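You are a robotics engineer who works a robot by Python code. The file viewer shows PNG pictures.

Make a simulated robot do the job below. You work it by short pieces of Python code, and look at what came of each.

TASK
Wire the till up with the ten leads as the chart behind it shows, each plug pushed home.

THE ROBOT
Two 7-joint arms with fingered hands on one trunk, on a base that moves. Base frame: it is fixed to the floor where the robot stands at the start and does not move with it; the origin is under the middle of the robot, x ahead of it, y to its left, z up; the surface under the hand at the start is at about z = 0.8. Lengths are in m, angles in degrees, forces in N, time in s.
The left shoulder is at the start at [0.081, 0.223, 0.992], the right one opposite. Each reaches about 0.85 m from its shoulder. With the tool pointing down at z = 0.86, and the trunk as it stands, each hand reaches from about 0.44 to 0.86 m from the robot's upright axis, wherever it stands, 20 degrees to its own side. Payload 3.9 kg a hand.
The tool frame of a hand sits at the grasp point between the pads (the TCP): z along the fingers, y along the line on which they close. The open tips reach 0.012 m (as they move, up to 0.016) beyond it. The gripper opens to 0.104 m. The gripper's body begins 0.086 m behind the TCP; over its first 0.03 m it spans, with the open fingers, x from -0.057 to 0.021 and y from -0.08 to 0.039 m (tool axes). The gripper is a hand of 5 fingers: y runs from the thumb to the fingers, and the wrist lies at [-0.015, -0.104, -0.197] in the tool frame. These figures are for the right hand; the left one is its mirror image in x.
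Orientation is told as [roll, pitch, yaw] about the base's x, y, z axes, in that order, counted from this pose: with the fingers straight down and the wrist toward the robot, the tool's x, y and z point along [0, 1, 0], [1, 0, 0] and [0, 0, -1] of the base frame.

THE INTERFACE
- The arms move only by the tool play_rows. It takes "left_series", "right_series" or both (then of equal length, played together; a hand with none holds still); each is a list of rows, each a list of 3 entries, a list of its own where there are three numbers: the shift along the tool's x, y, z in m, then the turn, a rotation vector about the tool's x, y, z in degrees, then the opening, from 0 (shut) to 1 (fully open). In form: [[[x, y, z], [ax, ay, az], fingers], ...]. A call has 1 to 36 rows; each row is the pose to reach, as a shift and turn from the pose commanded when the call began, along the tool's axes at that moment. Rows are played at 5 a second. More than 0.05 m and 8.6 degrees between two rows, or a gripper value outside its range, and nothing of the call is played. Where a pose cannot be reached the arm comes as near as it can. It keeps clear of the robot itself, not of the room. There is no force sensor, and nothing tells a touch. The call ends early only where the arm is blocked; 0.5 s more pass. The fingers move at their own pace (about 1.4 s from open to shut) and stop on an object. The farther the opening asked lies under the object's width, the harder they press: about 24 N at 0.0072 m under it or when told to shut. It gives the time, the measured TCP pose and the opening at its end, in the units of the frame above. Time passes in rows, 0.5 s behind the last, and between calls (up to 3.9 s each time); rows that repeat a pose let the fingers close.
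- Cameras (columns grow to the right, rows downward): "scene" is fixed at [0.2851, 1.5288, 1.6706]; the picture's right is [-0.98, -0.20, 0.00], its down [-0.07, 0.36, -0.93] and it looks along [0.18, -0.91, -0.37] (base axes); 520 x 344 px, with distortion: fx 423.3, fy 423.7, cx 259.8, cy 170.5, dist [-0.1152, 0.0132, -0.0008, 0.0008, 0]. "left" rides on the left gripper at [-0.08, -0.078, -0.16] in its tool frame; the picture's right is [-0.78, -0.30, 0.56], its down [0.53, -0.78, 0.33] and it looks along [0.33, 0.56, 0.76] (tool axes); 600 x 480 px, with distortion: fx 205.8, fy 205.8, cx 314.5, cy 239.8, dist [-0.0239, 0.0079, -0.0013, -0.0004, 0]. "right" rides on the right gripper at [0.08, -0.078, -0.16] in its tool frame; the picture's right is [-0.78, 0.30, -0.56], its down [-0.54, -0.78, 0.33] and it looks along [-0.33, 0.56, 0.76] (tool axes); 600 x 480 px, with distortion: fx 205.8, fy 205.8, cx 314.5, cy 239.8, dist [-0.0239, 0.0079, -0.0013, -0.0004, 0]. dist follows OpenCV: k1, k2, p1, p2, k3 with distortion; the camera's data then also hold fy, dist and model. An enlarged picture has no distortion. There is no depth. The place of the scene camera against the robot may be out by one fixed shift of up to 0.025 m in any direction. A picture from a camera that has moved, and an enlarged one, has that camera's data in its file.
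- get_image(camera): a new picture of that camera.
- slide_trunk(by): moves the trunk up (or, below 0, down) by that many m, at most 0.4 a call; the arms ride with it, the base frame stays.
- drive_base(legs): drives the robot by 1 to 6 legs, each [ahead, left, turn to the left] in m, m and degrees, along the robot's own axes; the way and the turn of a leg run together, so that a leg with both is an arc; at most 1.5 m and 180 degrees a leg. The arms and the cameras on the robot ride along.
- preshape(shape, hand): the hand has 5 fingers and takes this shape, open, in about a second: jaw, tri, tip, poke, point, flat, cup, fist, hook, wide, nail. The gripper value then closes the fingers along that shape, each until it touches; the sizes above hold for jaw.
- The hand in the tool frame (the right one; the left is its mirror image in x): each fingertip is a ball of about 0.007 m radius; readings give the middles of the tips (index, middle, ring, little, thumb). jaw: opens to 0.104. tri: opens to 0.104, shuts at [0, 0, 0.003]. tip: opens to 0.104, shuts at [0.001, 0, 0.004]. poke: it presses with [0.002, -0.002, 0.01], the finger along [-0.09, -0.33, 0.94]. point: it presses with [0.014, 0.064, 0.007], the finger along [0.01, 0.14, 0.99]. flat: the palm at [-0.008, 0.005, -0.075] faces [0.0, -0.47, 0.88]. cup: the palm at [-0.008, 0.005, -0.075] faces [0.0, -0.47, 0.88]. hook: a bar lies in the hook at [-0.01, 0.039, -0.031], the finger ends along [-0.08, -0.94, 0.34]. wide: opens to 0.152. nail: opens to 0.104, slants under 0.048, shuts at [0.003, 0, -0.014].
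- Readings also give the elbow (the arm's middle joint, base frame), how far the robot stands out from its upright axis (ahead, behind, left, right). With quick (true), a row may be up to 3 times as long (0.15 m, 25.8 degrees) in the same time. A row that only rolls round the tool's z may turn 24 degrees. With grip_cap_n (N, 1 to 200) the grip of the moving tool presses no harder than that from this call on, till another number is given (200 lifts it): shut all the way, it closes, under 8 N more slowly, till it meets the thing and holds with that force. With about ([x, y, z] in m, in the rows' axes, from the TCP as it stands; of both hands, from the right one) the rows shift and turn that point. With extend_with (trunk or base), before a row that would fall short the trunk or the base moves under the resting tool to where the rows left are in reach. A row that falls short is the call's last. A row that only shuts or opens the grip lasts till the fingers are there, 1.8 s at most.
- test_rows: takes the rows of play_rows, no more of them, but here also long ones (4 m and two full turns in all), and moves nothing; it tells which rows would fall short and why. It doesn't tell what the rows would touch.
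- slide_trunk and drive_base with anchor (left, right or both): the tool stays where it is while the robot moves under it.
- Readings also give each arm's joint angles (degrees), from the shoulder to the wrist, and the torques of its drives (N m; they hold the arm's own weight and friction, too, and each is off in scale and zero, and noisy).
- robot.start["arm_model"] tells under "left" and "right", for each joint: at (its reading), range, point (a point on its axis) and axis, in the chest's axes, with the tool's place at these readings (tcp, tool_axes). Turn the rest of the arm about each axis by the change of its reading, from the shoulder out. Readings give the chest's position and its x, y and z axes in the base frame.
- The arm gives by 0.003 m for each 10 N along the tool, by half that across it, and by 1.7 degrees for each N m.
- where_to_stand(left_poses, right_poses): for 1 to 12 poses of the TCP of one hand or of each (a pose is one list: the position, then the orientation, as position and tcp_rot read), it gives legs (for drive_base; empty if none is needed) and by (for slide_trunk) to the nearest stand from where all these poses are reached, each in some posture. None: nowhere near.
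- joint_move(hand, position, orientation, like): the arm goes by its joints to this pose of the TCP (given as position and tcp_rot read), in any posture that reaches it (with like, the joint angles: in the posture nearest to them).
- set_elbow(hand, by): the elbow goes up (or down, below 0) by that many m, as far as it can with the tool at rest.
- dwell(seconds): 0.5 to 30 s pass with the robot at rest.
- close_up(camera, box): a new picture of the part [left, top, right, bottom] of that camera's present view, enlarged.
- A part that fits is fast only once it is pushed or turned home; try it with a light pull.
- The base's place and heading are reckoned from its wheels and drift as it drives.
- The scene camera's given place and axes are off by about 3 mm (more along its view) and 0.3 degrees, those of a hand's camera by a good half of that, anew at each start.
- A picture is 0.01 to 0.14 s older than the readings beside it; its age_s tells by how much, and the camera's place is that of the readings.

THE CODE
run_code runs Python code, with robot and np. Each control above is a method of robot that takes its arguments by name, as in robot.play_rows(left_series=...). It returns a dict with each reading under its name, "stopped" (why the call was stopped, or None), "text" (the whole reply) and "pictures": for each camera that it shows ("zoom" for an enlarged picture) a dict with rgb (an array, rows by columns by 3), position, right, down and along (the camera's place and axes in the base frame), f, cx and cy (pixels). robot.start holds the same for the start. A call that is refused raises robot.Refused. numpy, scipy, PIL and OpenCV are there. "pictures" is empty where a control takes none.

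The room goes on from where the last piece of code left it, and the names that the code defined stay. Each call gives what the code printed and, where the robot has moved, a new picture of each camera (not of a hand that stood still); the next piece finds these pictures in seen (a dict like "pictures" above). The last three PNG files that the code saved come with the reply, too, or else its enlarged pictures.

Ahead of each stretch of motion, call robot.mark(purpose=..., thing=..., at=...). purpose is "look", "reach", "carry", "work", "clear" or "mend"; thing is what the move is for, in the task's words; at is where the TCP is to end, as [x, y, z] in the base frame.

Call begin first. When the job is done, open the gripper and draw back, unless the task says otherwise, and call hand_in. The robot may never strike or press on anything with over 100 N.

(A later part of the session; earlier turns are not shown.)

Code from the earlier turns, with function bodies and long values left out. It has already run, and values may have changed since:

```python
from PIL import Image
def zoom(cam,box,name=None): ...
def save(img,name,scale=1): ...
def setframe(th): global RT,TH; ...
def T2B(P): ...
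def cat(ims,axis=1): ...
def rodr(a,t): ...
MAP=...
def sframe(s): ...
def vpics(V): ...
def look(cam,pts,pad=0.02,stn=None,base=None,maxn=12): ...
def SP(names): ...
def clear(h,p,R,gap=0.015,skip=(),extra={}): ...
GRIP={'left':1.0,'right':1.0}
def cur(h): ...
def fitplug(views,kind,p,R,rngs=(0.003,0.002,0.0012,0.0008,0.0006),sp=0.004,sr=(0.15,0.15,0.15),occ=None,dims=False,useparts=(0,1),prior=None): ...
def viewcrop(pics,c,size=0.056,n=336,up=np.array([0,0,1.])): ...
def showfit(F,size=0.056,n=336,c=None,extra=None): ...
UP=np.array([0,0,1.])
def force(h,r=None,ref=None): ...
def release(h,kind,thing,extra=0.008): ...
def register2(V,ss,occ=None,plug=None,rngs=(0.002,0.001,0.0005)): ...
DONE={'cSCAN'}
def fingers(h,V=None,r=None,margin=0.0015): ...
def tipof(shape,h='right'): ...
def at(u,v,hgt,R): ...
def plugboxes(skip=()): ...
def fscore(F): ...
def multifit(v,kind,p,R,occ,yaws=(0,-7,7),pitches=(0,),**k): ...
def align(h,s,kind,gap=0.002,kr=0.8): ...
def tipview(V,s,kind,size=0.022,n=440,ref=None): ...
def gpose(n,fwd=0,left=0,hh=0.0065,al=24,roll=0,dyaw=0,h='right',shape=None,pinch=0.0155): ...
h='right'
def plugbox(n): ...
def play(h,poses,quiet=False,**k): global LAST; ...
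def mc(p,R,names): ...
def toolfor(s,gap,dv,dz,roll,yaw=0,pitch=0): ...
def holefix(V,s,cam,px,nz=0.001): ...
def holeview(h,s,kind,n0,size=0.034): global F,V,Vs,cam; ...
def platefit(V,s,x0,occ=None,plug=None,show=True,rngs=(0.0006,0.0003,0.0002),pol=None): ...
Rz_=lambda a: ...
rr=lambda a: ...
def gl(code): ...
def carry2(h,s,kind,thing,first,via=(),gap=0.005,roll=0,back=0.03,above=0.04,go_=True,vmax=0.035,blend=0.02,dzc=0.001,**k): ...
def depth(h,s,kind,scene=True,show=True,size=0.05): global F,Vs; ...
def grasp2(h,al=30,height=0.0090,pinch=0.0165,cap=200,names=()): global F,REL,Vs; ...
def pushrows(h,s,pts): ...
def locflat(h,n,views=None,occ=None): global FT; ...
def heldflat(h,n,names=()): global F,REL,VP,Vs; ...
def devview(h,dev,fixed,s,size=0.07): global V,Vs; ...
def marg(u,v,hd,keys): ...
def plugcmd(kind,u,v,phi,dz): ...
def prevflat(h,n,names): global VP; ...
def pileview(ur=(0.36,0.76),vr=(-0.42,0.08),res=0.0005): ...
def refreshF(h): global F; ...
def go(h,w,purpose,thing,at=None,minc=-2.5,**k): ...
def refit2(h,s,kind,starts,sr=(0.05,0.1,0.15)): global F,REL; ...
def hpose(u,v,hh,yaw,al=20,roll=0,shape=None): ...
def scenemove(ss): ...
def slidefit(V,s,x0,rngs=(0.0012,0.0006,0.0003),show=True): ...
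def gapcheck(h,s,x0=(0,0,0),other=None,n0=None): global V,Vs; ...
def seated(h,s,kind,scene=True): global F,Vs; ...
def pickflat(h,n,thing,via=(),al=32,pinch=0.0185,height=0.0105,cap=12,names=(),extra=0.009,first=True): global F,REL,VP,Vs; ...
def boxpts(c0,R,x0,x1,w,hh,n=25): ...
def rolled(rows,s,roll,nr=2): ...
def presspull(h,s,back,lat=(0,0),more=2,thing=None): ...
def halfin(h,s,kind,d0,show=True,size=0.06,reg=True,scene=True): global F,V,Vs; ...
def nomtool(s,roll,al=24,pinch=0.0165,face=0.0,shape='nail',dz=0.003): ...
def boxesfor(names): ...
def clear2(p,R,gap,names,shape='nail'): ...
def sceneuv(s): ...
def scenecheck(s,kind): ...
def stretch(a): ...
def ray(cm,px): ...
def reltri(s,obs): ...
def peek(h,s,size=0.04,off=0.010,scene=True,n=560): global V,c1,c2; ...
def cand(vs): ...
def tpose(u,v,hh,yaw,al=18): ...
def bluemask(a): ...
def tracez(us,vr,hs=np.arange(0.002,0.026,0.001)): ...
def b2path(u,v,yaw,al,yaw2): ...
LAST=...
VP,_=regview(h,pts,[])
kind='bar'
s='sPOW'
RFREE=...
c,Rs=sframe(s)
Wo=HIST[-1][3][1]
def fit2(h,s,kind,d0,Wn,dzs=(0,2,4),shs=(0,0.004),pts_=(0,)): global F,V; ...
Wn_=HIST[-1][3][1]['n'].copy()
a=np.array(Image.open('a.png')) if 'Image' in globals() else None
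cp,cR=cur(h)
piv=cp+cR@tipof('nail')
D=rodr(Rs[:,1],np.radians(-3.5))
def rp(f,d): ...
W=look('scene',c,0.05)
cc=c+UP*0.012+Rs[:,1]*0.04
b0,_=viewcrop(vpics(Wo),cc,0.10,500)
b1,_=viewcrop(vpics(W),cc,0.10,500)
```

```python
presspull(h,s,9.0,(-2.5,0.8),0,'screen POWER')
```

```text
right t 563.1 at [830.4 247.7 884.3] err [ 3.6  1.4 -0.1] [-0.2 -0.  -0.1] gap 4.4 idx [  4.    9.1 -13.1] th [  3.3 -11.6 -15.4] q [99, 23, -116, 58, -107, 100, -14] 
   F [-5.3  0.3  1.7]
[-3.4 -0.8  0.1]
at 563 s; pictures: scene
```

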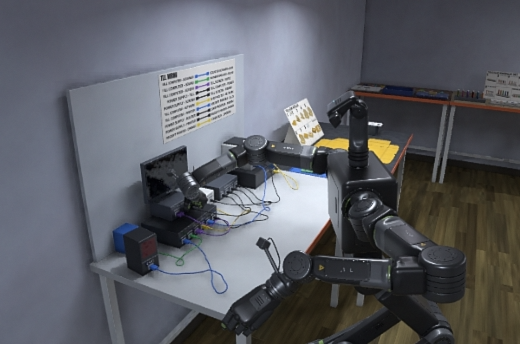

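```python
peek(h,s,size=0.04,off=0.012)
```

```text
at 563 s; pictures: a.png
```

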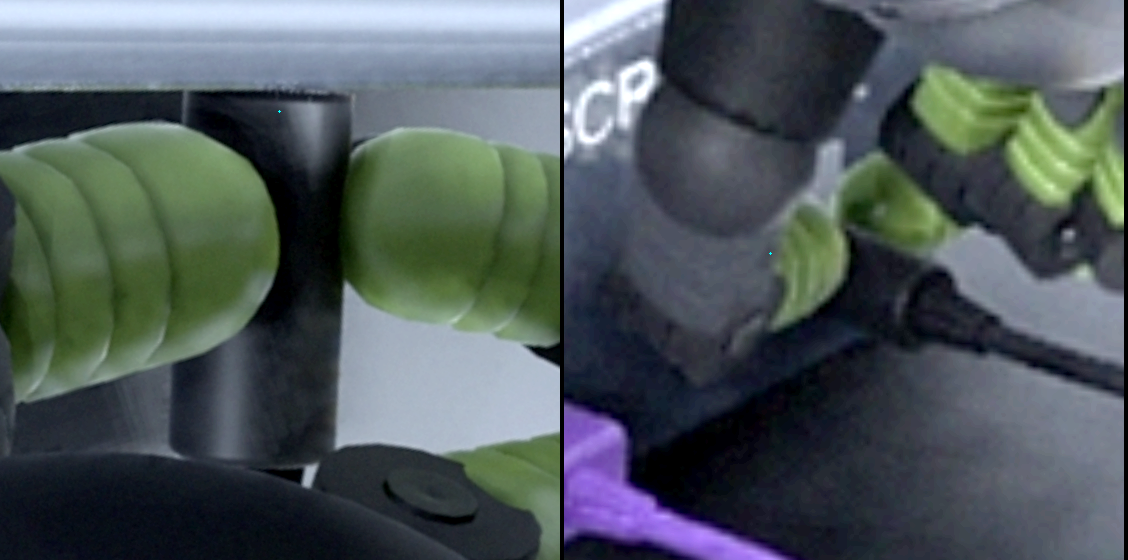

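```python
release(h,'bar','plug in screen POWER',0.008); DONE.add('sPOW')
cp,cR=cur(h)
for end in((0.64,0.08,0.20,30),(0.67,0.06,0.19,25),(0.70,0.05,0.19,15)):
    w=[(cp-cR[:,2]*0.014+UP*0.018-RT[:,0]*0.005,cR,GRIP[h]),hpose(0.745,0.21,0.17,5,26)+(0.5,),hpose(*end,26)+(1.0,)]
    r=go(h,w,'clear','plug in screen POWER',blend=0.03)
    if r is True: break
```

```text
right t 564.7 at [827.4 247.  884.6] err [0.6 0.7 0.2] [-0.1 -0.  -0.2] gap 20.6 idx [  1.7  17.6 -13.5] th [  2.3 -18.2 -15.1] q [99, 23, -116, 58, -107, 100, -14] 
   F [-1.8  0.5  1.5]
11 rows; min clear ((35.5, 'stand', 'index'), 2) end (168.2, 'comp', 'index') | every row is in reach
right t 568.1 at [646.6  81.7 983.8] err [ 2.6 -0.6 -1.2] [-0.  -0.1 -0.1] gap 92.9 idx [-0.1 58.8  1.8] th [  0.4 -60.3   1.6] q [129, 80, -119, 139, -124, 106, -32] 
   F [-3.6  0.3  0.6]
at 568 s; pictures: scene, right
```

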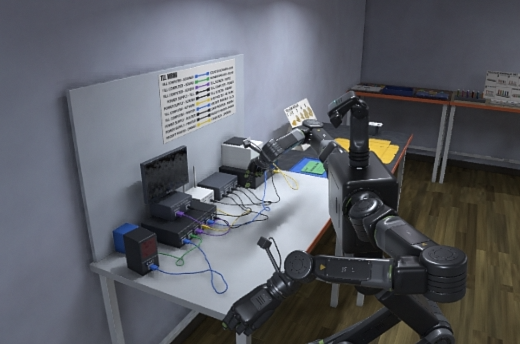

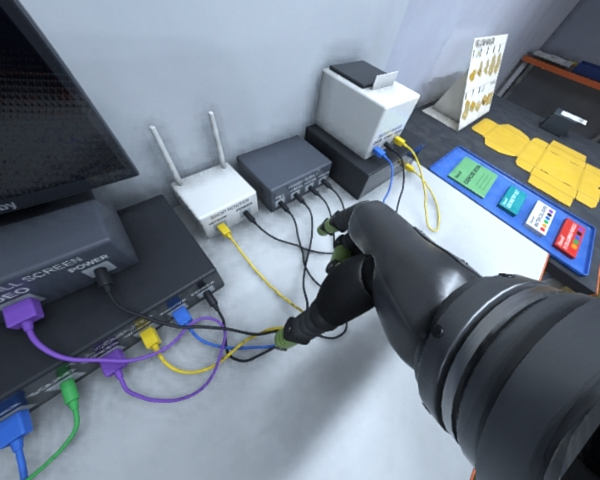

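```python
order=['scan','spk','cSCAN','cSOUND','cSCREEN','cNET','cPRN','cPOW','sVID','sPOW','rNET','rPOW','pTILL','pSCREEN','pROUTER','pPRN','prDATA','prPOW','prOPEN','cash']
import cv2
tiles=[]
for s_ in order:
    c_,Rs_=sframe(s_); W=look('scene',c_-Rs_[:,0]*0.012,0.03); a,_=viewcrop(vpics(W),c_-Rs_[:,0]*0.010+UP*0.004,0.06,300); a=np.ascontiguousarray(a); cv2.putText(a,s_,(4,292),cv2.FONT_HERSHEY_SIMPLEX,0.6,(255,255,0),2); tiles.append(a)
save(np.vstack([np.hstack(tiles[i:i+5]) for i in range(0,20,5)]),'a.png')
z=zoom('scene',[150,52,250,148]); save(z['rgb'],'b.png')
z=zoom('scene',[105,130,315,300]); save(z['rgb'],'c.png')
```

```text
at 572 s; pictures: a.png, b.png, c.png
```

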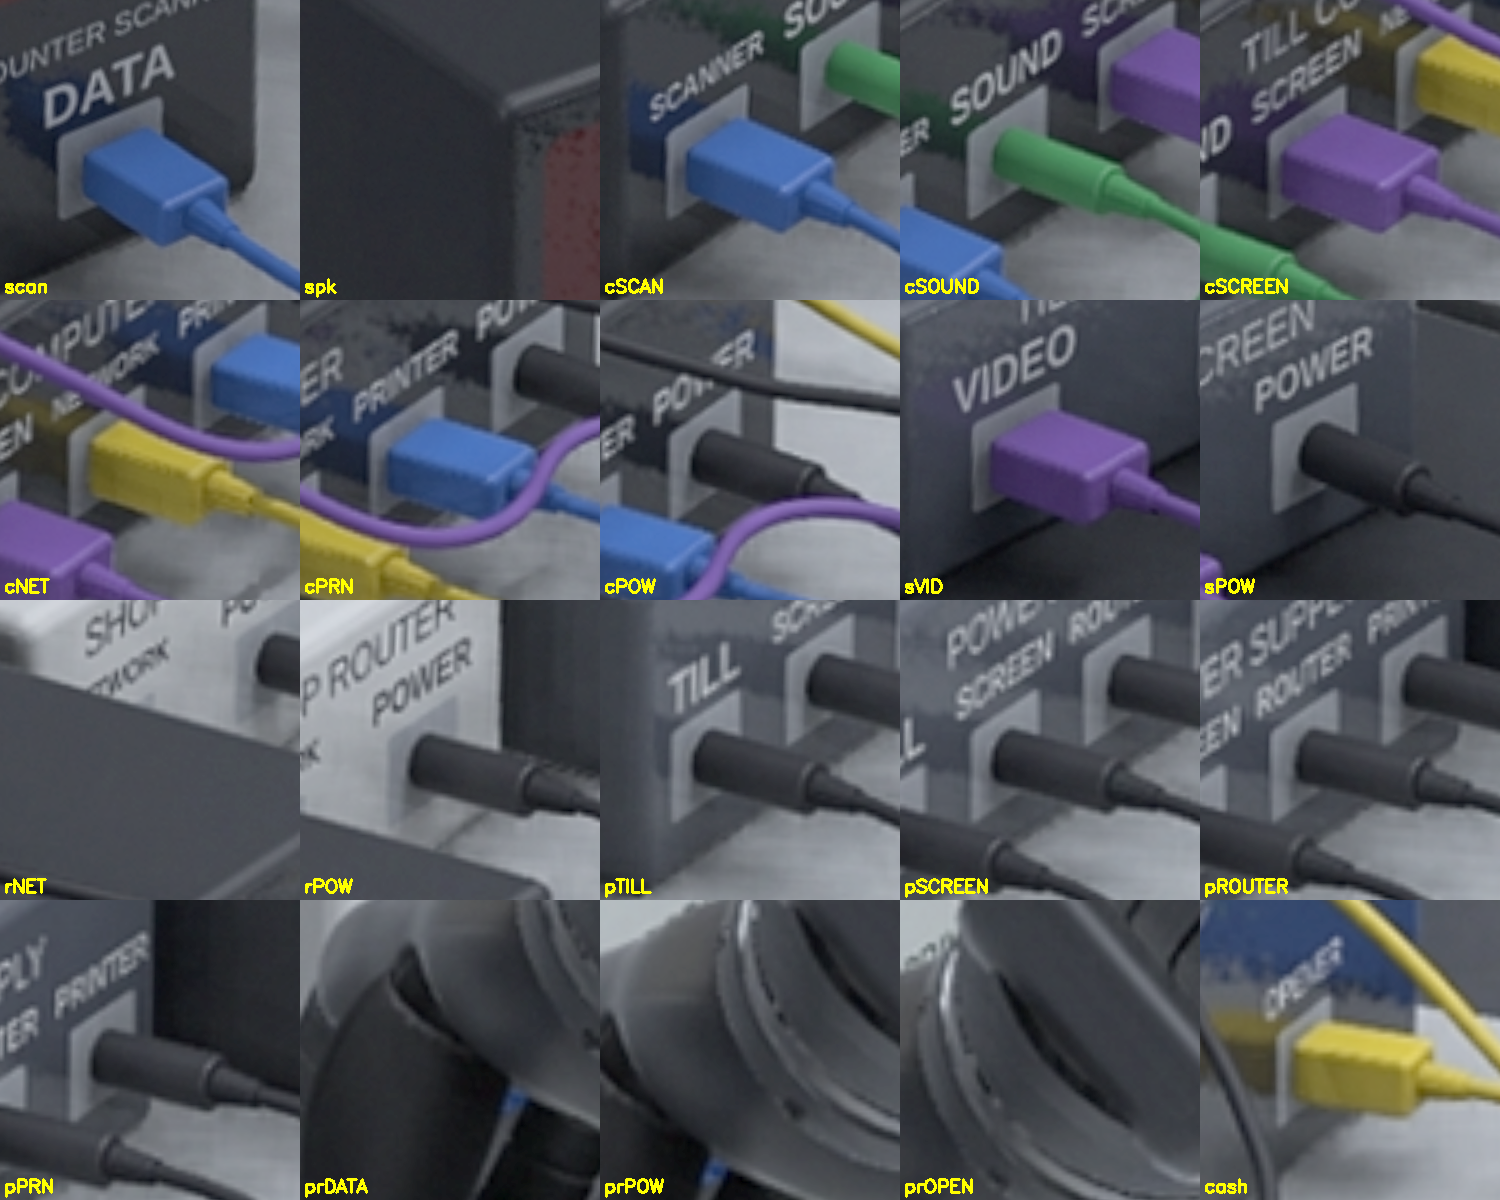

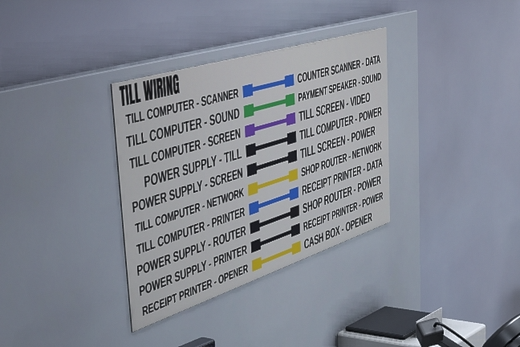

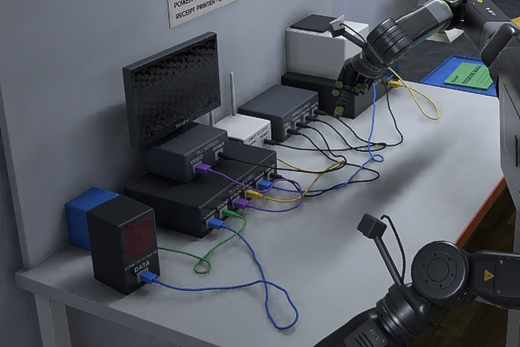

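```python
tiles=[]
for s_ in['rNET','prDATA','prPOW','prOPEN']:
    c_,Rs_=sframe(s_); Vq=look(h,c_-Rs_[:,0]*0.012,0.03); a,_=viewcrop(vpics(Vq),c_-Rs_[:,0]*0.010+UP*0.002,0.06,360); a=np.ascontiguousarray(a); cv2.putText(a,s_,(4,350),cv2.FONT_HERSHEY_SIMPLEX,0.6,(255,255,0),2); tiles.append(a)
save(np.hstack(tiles),'a.png')
W=look('scene',T2B([[0.72,-0.1,0.81],[0.64,0.05,0.81],[0.62,-0.2,0.81],[0.72,0.15,0.83]]),0.08); a,_=viewcrop(vpics(W),T2B([0.72,-0.02,0.83]),0.38,1000); save(a,'b.png')
for s_ in order:
    if s_ in('spk','rNET','prDATA','prPOW','prOPEN'): continue
    c_,Rs_=sframe(s_); k_=MAP[s_][4]; W=look('scene',c_-Rs_[:,0]*0.018,0.03)
    G=fitplug([vpics(W)],k_,c_,Rs_,sp=np.array([0.003,0.0005,0.0005]),sr=(0.02,0.03,0.03),useparts=(0,),rngs=(0.0015,0.001)); print(s_,'face %.1f'%((G['p']-c_)@Rs_[:,0]*1000),G['st'])
```

```text
scan face -1.0 [(66, 0.27)]
cSCAN face -0.3 [(123, 0.12)]
cSOUND face 0.1 [(113, 0.25)]
cSCREEN face -0.1 [(128, 0.08)]
cNET face 0.2 [(85, 0.16)]
cPRN face -0.2 [(115, 0.09)]
cPOW face 0.1 [(109, 0.25)]
sVID face -1.5 [(122, 0.15)]
sPOW face -0.9 [(109, 0.1)]
rPOW face 1.2 [(99, 0.32)]
pTILL face -0.2 [(100, 0.23)]
pSCREEN face 0.1 [(100, 0.31)]
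pROUTER face -0.5 [(91, 0.19)]
pPRN face 0.7 [(97, 0.09)]
cash face -0.1 [(90, 0.19)]
at 578 s; pictures: a.png, b.png
```

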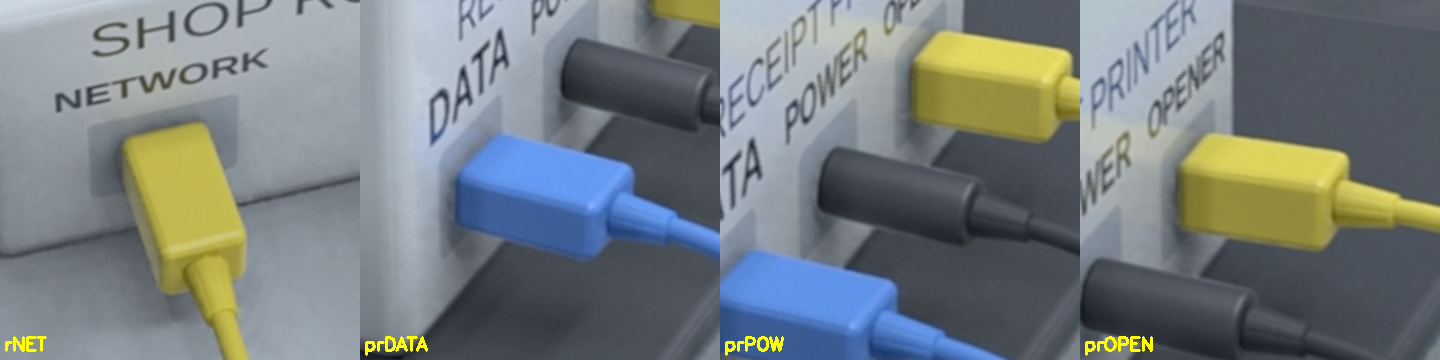

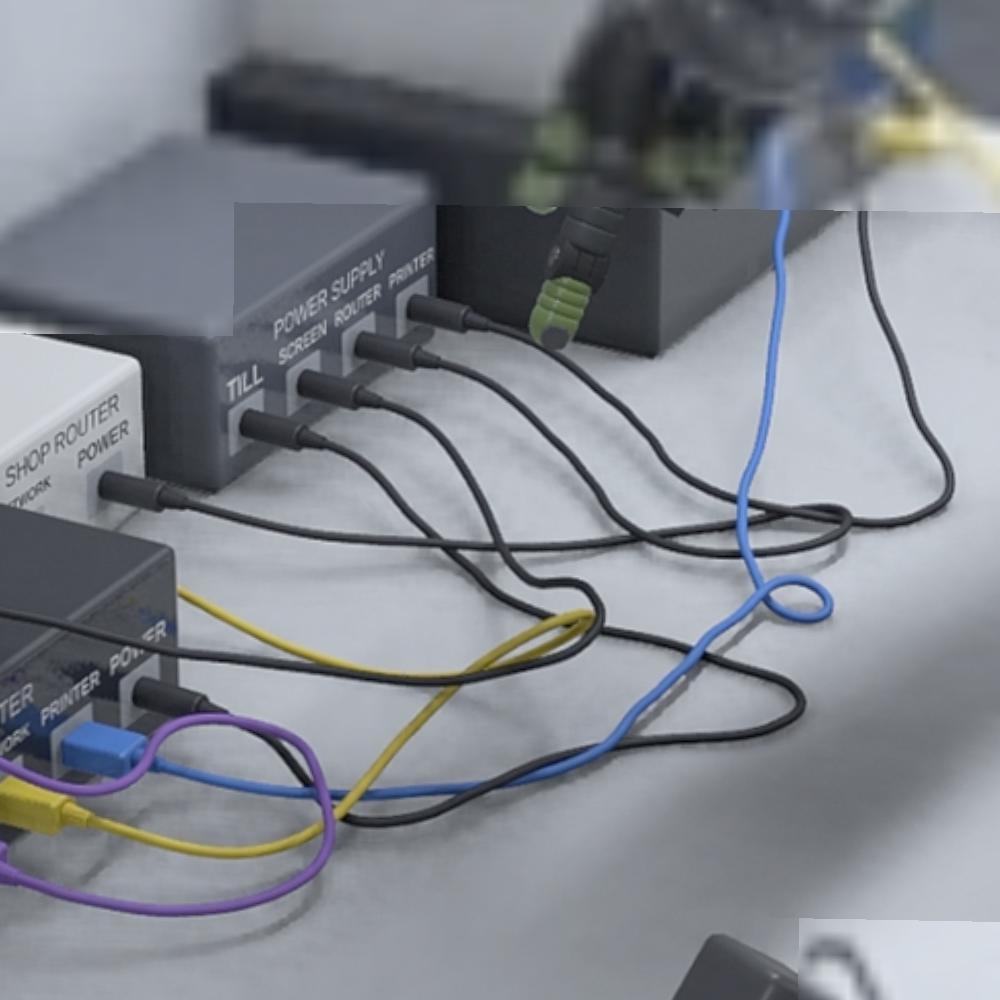

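```python
ims=[]; occ=fingers(h,Vq)
for s_,cams in(('scan',['scene']),('sVID',['scene',h]),('sPOW',['scene',h]),('rPOW',['scene',h]),('rNET',[h]),('cSCAN',['scene']),('cSCREEN',['scene']),('cPOW',['scene'])):
  for cm_ in cams:
    c_,Rs_=sframe(s_); k_=MAP[s_][4]; W=look(cm_,c_-Rs_[:,0]*0.014,0.03); W['obs']={}; G=dict(kind=k_,p=c_,R=Rs_)
    try:
        for it in range(2):
            rg=register2(W,[s_],occ,G,rngs=(0.002,0.001,0.0006))
            G=fitplug([vpics(W)],k_,G['p'],Rs_,sp=np.array([0.003,0.0004,0.0004]),sr=(0.03,0.04,0.04),useparts=(0,),rngs=(0.0015,0.001,0.0006),prior=(c_,Rs_))
        print(s_,cm_,'plate shift',rg[0],rg[-2:],'face %.1f'%((G['p']-c_)@Rs_[:,0]*1000),G['st']); ims.append(showfit(G,0.05,300,c=c_-Rs_[:,0]*0.01,extra=SP([s_])))
    except Exception as ex: print(s_,cm_,ex)
ims+= [np.zeros_like(ims[0])]*(-len(ims)%4)
save(np.vstack([np.hstack(ims[i:i+4]) for i in range(0,len(ims),4)]),'a.png')
a,_=viewcrop(vpics(VP),SP(['spk'])[0]-RT[:,0]*0.01,0.09,450); save(a,'b.png')
```

```text
scan scene plate shift [-0.9, -2.5, 2.3] (42, 0.135) face -1.0 [(127, 0.17)]
sVID scene plate shift [0.4, 0.6, -1.0] (36, 0.03) face -1.2 [(127, 0.15)]
sVID right plate shift [-1.2, -0.4, -1.3] (9, 0.075) face -1.2 [(74, 0.04)]
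sPOW scene plate shift [0.4, 0.7, -1.2] (52, 0.031) face -0.9 [(108, 0.09)]
sPOW right plate shift [-1.9, -1.0, -1.2] (22, 0.023) face 0.8 [(91, 0.14)]
rPOW scene plate shift [3.0, 0.4, 0.8] (48, 0.09) face -0.3 [(104, 0.22)]
rPOW right plate shift [1.8, -0.9, 0.1] (45, 0.082) face -0.1 [(162, 0.17)]
rNET right plate shift [0.8, -0.4, 0.3] (32, 0.056) face -0.4 [(160, 0.04)]
cSCAN scene plate shift [-0.6, -0.4, -0.1] (38, 0.043) face -1.1 [(124, 0.11)]
cSCREEN scene plate shift [-0.4, -0.2, -0.1] (28, 0.028) face -0.6 [(129, 0.11)]
cPOW scene plate shift [-0.7, 0.1, 0.0] (48, 0.054) face -0.5 [(109, 0.21)]
at 584 s; pictures: a.png, b.png
```

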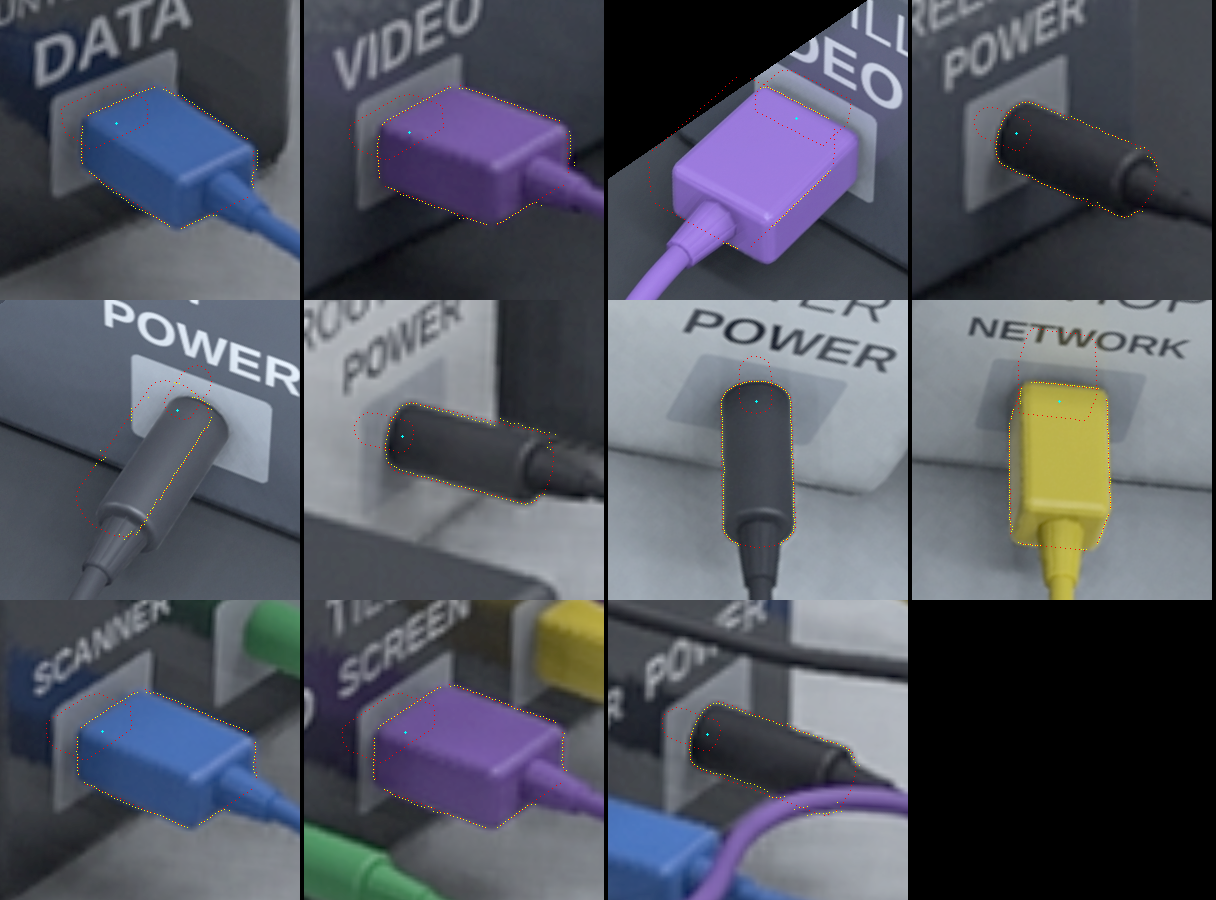

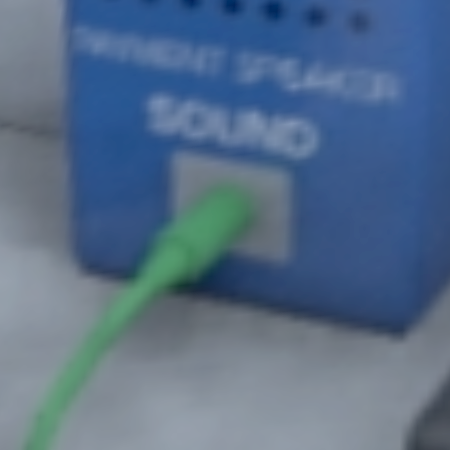

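Request:
hand_in()

```text
Handed in.
```

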